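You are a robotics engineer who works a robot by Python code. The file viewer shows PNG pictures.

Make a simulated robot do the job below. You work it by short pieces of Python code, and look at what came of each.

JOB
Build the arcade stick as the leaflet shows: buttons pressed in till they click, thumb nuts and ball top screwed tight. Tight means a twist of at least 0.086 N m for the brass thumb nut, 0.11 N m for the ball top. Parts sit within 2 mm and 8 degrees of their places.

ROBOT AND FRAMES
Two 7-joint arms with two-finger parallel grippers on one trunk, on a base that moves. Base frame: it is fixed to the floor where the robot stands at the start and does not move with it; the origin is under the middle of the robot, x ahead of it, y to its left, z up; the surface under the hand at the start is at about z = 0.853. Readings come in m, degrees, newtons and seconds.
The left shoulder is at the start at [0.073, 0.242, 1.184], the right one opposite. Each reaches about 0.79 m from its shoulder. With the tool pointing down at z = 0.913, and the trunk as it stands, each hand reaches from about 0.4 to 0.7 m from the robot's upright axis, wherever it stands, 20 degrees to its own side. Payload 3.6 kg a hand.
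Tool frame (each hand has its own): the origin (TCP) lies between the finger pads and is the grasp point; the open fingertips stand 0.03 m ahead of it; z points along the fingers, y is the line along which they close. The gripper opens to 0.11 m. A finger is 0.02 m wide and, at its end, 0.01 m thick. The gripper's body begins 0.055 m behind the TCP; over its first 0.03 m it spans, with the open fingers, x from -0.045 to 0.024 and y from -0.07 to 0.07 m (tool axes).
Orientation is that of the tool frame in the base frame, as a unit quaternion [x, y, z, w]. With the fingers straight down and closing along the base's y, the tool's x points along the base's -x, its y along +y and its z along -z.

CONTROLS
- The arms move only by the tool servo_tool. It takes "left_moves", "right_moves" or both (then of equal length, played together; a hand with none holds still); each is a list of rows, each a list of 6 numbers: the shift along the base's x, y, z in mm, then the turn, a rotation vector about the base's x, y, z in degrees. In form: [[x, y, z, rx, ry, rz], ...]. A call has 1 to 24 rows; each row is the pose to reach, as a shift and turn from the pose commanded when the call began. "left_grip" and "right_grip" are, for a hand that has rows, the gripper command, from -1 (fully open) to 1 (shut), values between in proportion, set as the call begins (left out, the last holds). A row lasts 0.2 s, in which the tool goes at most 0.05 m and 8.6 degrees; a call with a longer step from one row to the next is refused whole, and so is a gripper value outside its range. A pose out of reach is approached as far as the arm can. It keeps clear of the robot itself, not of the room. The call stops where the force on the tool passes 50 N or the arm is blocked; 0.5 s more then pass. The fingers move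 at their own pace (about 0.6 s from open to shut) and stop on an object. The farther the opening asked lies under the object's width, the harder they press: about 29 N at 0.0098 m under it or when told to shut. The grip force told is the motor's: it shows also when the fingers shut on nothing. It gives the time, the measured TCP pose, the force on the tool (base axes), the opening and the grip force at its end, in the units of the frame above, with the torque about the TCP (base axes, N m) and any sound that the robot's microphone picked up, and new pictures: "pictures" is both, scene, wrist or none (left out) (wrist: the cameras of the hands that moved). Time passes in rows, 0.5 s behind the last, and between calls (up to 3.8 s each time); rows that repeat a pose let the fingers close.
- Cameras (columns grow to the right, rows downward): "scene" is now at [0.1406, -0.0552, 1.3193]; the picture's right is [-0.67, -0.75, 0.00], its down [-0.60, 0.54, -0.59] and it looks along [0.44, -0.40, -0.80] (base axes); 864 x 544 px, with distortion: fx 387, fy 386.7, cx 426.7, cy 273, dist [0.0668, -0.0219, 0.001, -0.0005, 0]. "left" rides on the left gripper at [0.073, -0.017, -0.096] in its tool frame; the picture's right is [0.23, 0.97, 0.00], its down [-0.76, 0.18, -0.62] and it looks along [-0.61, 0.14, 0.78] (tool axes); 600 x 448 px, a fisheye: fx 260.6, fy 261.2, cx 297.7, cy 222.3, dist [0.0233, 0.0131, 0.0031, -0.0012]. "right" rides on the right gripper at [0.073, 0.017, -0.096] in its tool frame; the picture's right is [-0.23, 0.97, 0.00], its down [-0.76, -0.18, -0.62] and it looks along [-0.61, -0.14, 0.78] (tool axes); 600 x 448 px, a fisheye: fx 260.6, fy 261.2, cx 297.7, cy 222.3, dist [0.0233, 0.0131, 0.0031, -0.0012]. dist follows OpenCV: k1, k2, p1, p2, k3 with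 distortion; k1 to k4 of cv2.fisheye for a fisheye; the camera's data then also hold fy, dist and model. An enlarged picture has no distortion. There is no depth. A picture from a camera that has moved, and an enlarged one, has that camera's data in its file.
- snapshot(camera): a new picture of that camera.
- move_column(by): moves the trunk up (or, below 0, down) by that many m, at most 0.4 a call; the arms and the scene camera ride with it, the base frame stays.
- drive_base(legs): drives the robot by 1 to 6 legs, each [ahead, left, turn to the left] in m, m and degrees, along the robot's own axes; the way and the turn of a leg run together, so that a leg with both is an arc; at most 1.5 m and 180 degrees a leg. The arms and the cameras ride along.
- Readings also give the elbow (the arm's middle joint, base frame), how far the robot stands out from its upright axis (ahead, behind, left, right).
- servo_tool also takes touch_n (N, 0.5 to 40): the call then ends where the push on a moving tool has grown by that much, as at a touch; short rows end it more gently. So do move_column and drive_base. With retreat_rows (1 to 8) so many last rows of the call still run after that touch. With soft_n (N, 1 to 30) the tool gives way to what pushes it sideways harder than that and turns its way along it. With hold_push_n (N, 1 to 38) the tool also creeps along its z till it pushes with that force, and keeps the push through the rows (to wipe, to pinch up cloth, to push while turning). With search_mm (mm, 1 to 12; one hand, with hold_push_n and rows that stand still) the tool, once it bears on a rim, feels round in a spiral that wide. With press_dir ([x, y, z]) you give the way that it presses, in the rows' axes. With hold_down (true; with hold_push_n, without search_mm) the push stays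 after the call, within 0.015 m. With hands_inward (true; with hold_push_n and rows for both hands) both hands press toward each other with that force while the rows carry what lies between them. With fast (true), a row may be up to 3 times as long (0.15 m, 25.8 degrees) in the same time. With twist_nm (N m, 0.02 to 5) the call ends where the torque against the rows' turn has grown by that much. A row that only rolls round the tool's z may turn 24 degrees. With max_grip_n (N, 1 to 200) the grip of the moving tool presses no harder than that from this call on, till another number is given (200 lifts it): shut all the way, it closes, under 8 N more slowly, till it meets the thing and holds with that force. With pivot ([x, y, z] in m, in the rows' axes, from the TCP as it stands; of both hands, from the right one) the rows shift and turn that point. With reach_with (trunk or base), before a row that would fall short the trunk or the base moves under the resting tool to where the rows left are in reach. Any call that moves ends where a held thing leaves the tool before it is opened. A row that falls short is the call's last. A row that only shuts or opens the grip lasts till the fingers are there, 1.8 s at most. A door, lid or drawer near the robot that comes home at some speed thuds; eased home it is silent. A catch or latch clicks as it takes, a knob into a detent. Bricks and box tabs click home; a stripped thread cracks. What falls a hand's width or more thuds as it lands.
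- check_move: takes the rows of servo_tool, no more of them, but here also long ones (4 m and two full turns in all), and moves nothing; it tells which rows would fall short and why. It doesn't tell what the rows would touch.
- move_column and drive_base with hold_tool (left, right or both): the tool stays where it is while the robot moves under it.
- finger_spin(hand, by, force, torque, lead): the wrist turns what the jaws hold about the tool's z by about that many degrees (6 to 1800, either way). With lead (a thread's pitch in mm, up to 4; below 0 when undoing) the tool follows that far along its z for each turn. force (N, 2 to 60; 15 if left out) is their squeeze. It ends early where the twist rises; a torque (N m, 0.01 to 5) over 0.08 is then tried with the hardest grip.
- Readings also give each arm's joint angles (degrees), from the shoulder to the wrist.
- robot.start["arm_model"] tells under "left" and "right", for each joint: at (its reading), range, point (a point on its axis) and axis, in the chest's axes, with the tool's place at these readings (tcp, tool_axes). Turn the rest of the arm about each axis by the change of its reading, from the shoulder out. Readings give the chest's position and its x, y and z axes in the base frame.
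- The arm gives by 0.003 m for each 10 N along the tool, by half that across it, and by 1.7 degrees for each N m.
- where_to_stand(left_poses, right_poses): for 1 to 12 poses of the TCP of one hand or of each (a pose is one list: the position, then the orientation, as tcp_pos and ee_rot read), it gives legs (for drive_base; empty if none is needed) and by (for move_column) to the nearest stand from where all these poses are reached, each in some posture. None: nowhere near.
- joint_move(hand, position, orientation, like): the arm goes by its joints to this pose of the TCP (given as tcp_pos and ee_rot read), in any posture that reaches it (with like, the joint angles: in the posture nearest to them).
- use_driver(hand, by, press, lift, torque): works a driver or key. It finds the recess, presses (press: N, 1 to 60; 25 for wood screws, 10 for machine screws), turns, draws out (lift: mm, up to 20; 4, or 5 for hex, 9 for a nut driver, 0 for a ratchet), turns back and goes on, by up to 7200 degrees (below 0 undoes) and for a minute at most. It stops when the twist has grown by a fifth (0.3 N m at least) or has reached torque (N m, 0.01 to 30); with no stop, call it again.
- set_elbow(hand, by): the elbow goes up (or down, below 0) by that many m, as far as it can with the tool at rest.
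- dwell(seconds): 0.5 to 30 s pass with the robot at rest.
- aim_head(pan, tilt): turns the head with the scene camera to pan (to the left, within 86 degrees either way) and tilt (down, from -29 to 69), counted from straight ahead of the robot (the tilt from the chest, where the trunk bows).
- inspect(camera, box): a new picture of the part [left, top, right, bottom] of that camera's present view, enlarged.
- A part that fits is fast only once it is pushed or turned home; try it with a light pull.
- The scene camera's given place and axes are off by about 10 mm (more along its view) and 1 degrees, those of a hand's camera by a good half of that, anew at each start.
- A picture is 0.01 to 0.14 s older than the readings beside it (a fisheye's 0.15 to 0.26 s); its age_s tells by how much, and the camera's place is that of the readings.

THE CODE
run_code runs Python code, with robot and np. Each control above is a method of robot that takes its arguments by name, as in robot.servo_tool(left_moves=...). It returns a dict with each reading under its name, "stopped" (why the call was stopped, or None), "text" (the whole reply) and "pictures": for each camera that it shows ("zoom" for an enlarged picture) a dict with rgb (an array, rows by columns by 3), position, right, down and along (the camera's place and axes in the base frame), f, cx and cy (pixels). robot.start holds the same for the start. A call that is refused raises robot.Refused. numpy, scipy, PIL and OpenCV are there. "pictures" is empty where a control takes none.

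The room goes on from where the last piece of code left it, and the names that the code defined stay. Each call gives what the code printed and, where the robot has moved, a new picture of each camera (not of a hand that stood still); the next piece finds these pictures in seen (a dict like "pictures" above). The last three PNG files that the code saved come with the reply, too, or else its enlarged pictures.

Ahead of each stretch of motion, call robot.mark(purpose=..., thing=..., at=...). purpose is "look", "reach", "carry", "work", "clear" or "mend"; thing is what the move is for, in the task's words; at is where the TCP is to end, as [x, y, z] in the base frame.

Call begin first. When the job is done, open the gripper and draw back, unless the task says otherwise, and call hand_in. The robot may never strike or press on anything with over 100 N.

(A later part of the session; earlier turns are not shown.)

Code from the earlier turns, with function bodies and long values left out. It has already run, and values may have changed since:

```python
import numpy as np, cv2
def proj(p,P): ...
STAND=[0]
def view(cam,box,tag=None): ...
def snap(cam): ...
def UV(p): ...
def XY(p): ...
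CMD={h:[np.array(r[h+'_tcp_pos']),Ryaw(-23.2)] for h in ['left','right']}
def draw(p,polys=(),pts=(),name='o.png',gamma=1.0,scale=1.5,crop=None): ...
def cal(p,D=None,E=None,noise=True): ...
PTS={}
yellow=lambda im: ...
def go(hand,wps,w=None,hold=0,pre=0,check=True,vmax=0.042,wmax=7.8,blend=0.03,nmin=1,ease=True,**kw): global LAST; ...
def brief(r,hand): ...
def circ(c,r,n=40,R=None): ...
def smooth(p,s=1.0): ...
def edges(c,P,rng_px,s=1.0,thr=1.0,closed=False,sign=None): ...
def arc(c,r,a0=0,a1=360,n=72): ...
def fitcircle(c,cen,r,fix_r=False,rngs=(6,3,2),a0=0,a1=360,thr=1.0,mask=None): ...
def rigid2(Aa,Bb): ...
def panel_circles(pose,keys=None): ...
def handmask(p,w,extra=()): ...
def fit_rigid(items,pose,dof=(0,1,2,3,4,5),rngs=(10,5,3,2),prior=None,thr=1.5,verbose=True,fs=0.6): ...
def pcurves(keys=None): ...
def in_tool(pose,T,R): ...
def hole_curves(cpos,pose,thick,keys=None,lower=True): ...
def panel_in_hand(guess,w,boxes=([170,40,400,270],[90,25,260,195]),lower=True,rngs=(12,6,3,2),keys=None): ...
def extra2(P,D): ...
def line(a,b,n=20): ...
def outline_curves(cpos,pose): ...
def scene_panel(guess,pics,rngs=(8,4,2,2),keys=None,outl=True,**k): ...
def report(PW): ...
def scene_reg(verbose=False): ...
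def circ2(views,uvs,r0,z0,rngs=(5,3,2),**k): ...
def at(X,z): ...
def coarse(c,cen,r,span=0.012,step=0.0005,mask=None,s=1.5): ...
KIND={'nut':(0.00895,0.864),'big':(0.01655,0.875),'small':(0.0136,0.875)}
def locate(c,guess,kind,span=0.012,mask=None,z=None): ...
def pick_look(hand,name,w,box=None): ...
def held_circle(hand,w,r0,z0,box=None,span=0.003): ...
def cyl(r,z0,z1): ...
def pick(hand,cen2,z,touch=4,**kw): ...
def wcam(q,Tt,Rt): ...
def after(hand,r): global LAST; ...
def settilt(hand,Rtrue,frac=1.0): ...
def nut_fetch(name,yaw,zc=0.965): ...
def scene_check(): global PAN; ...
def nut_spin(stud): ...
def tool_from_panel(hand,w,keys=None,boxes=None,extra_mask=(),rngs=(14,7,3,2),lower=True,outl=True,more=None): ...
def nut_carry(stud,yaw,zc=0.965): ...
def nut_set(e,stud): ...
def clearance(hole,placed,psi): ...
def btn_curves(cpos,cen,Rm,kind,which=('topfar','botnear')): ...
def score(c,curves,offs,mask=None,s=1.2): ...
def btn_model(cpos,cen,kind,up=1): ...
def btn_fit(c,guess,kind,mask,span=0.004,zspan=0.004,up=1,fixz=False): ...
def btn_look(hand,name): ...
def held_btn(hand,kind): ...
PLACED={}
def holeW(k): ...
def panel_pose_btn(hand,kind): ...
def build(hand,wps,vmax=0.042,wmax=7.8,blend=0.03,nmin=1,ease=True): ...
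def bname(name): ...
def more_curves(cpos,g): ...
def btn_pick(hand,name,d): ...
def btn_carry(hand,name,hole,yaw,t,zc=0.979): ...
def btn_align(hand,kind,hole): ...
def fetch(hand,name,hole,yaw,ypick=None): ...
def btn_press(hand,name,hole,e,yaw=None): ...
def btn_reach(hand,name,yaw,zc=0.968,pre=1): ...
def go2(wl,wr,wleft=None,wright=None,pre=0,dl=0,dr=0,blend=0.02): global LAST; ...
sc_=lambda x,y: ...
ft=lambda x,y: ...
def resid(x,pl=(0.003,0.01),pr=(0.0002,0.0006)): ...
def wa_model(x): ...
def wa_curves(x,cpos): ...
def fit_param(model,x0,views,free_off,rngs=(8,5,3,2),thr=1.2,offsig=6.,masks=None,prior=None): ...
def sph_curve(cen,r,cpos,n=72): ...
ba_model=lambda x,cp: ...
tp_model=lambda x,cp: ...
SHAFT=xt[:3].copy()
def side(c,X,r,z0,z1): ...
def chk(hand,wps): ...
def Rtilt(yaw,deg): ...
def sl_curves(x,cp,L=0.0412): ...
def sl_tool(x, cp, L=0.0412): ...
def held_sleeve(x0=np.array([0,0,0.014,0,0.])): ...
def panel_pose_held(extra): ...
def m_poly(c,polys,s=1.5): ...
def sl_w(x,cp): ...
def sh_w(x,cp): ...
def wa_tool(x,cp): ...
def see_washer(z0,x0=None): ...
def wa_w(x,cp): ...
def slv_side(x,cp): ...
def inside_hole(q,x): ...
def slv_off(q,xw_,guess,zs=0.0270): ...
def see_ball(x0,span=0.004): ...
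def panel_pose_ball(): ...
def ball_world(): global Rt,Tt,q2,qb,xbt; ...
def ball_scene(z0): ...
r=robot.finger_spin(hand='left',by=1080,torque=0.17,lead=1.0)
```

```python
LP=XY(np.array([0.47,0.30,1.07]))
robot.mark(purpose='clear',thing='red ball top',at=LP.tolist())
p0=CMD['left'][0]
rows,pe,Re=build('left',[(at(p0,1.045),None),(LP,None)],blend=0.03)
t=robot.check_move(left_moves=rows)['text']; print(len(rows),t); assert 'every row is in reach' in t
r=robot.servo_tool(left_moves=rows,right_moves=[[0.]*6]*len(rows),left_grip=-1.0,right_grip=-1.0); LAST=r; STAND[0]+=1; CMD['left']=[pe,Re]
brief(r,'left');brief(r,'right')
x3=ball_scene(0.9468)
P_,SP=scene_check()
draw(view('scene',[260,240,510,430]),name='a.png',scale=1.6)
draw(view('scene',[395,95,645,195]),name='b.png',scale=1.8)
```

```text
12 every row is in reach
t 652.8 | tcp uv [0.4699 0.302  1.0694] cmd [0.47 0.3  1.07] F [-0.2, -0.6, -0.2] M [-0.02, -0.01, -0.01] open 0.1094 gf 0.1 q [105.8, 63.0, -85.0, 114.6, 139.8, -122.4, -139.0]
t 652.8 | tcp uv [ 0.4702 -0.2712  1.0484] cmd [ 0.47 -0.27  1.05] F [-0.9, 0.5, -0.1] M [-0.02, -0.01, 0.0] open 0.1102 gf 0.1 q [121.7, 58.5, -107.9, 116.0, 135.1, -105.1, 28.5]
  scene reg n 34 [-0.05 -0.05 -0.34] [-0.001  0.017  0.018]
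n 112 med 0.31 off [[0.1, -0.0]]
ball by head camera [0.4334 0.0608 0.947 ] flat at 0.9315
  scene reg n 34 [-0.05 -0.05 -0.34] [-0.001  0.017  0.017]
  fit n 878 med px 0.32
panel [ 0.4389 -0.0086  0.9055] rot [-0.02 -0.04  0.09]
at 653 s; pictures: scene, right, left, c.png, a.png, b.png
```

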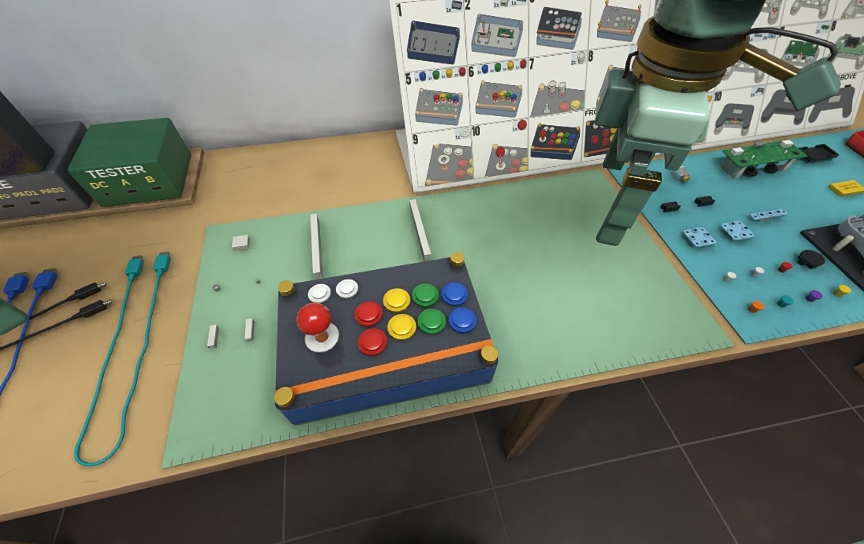

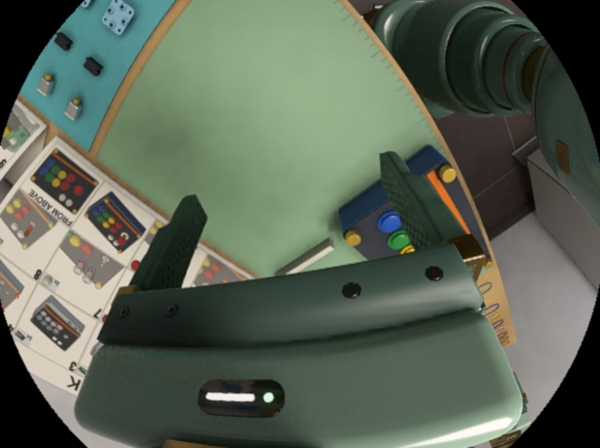

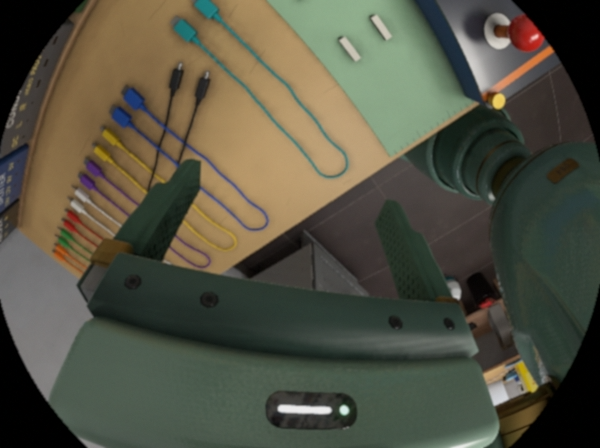

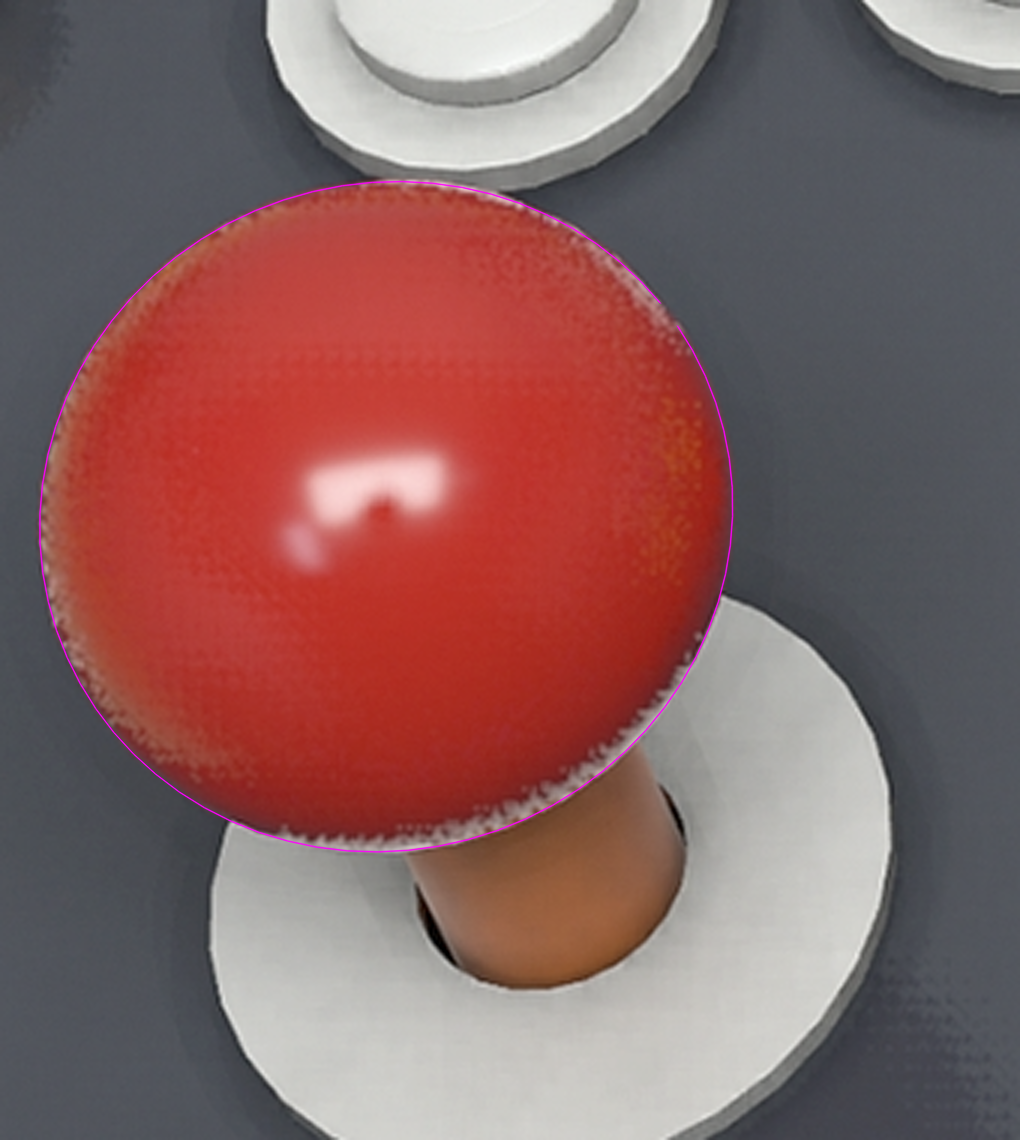

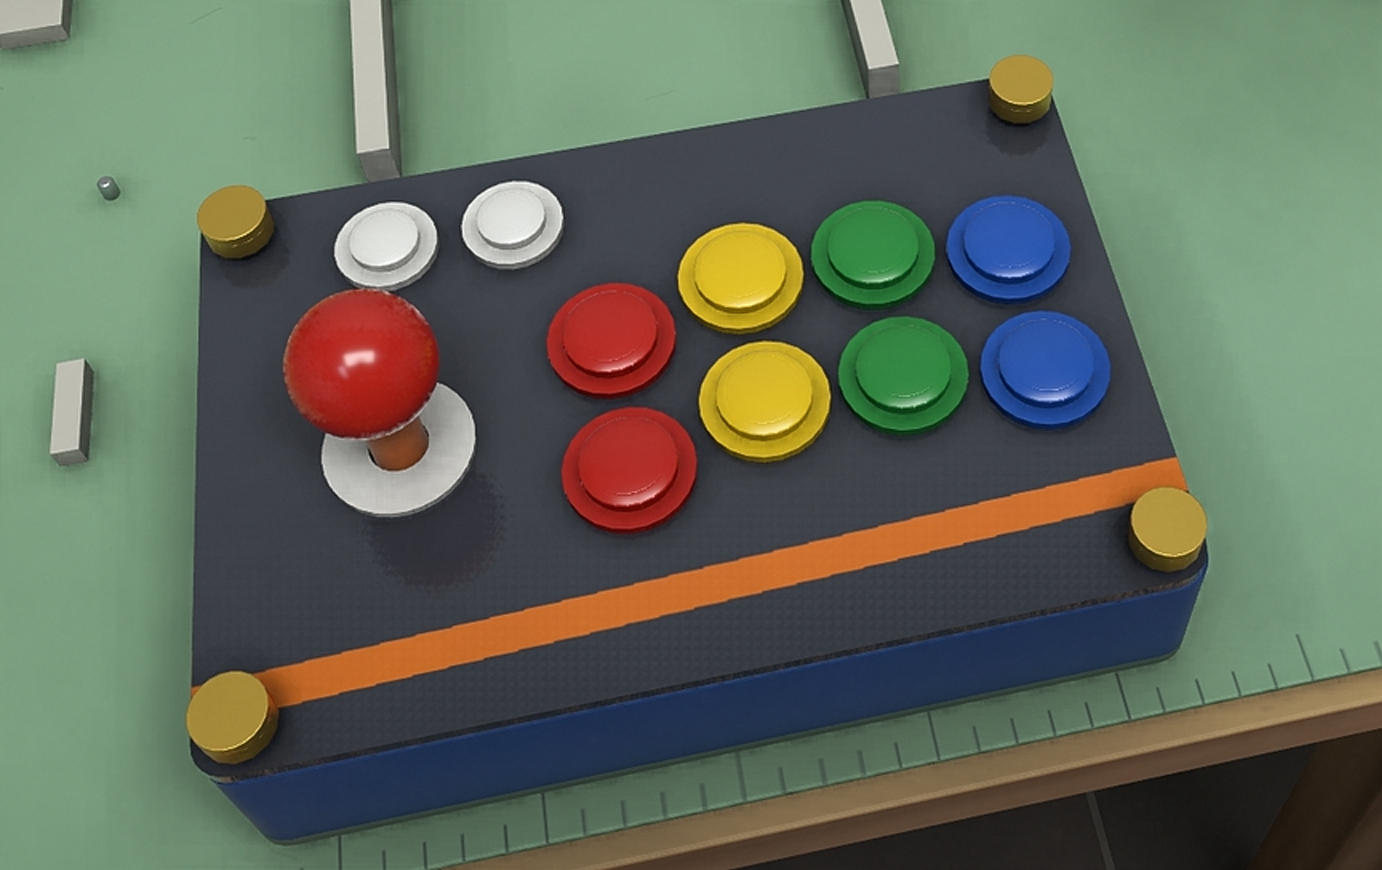

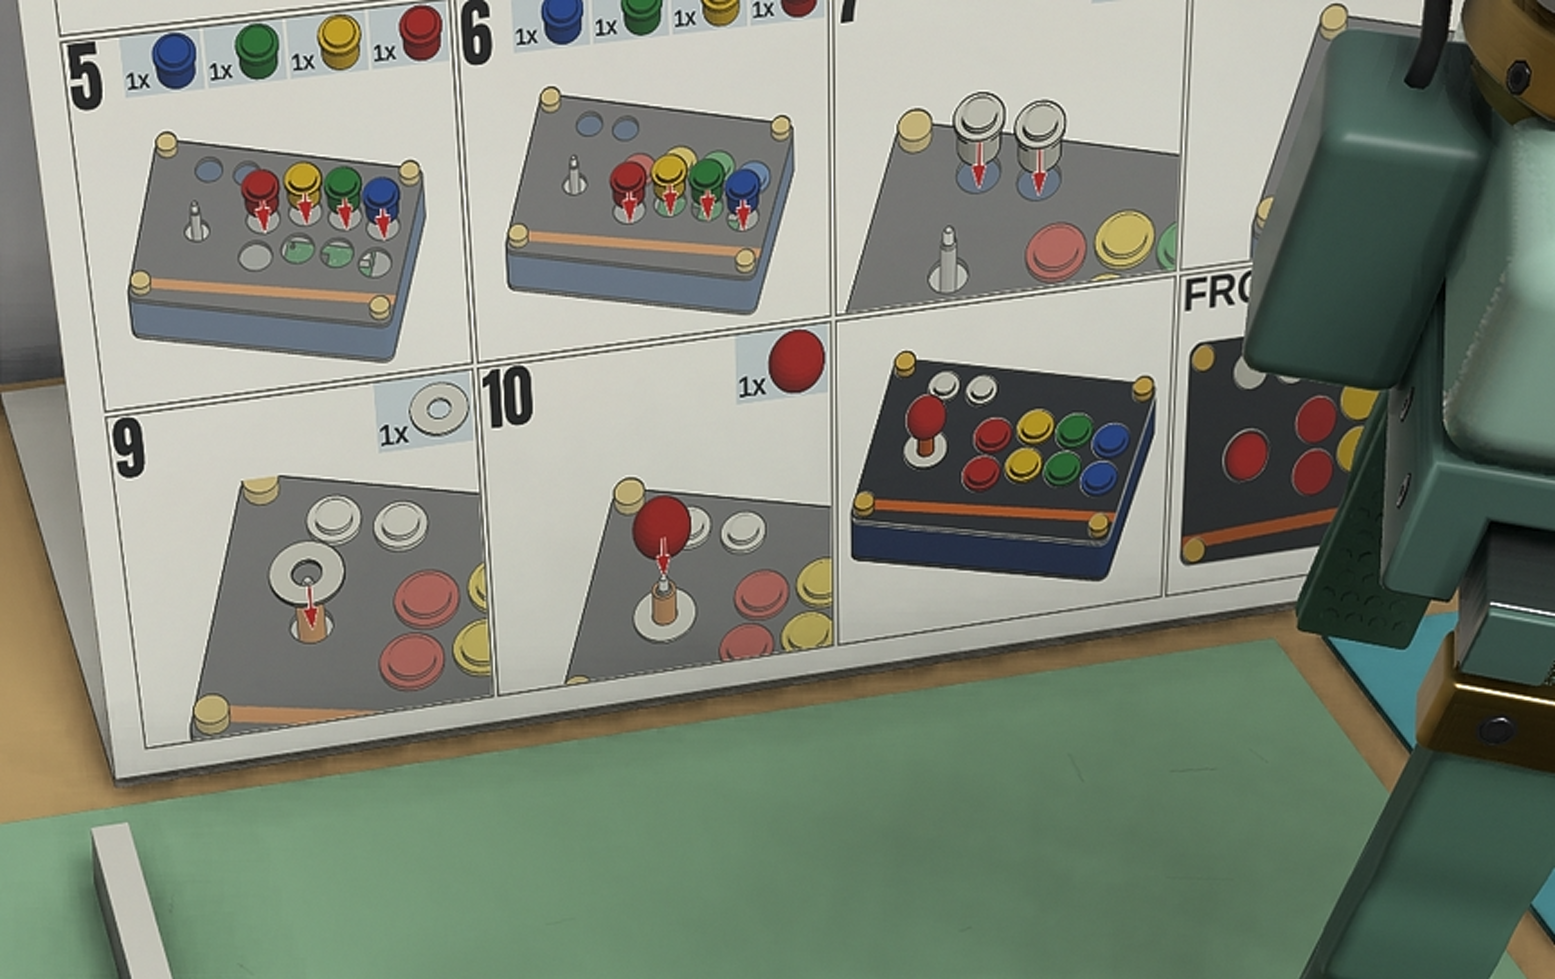

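```python
sp=cal(snap('scene')); out=[]
items=[(k,holeW(k)+[0,0,0.003],KIND[kind][0]) for k,(kind,_) in PLACED.items()]+[('nut'+k,at(PTS['stud'+k],0.9172),0.00895) for k in ('FL','FR','BL','BR')]+[('washer',at(SHAFT,0.9075),0.01894)]
tiles=[]
for k,X,rad in items:
    uv=proj(sp,X).ravel(); q=cal(view('scene',[uv[0]-40,uv[1]-25,uv[0]+40,uv[1]+25]))
    d=q['position']-X; az=np.degrees(np.arctan2(d[1],d[0])); a0,a1=(az-100,az+100) if k=='washer' else (az+80,az+280)
    c_,r_,er,e=fitcircle(q,X,rad,fix_r=True,rngs=(6,3,2),a0=a0,a1=a1)
    print(k,'apparent offset uv mm',np.round(UV(c_-X)[:2]*1000,2),'err',round(er,2))
draw(view('left',[470,0,570,70]),name='a.png',scale=1.5,gamma=0.8)
```

```text
bB apparent offset uv mm [-0.08 -0.09] err 0.03
gB apparent offset uv mm [-0.09 -0.09] err 0.03
yB apparent offset uv mm [-0.05 -0.02] err 0.04
rB apparent offset uv mm [-0.09 -0.08] err 0.03
bF apparent offset uv mm [-0.07 -0.05] err 0.04
gF apparent offset uv mm [-0.11 -0.08] err 0.03
yF apparent offset uv mm [-0.09 -0.08] err 0.04
rF apparent offset uv mm [-0.07 -0.04] err 0.04
w2 apparent offset uv mm [ 0.   -0.05] err 0.03
w1 apparent offset uv mm [-0.03 -0.03] err 0.02
nutFL apparent offset uv mm [-0.49 -0.56] err 0.02
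nutFR apparent offset uv mm [-0.38 -0.53] err 0.06
nutBL apparent offset uv mm [-0.71 -0.01] err 0.02
nutBR apparent offset uv mm [-0.26 -0.09] err 0.02
washer apparent offset uv mm [ 0.25 -0.04] err 0.02
at 653 s; pictures: a.png
```

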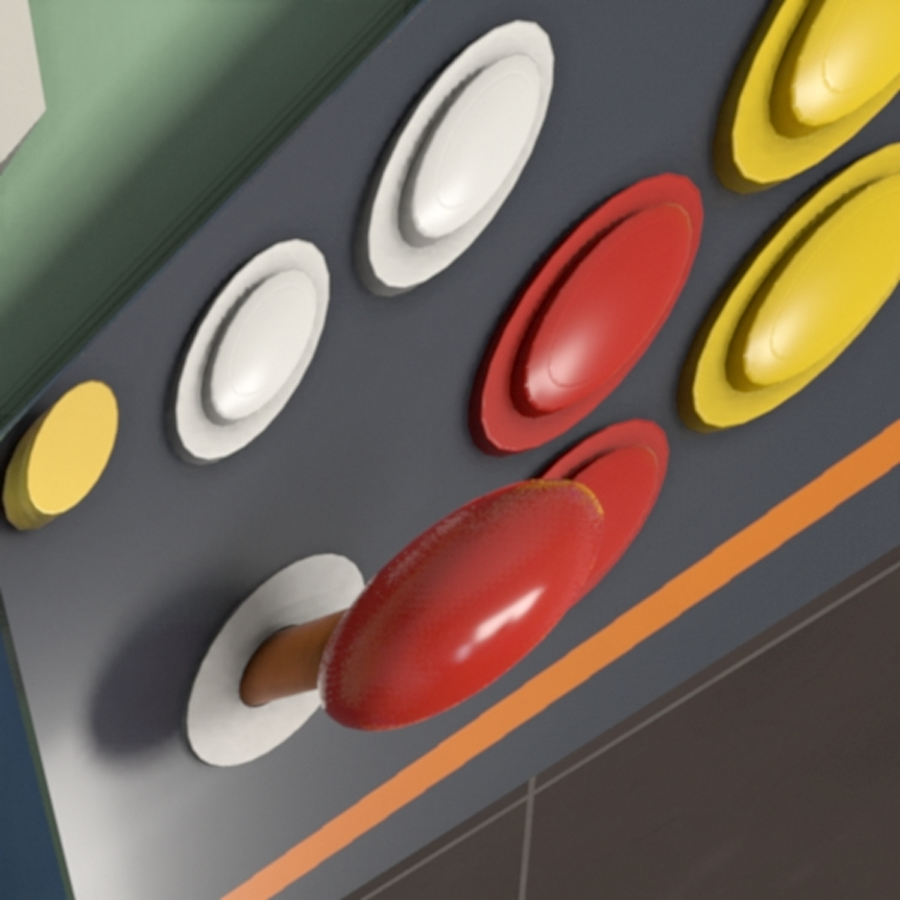

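Request:
hand_in()

```text
Handed in.
```

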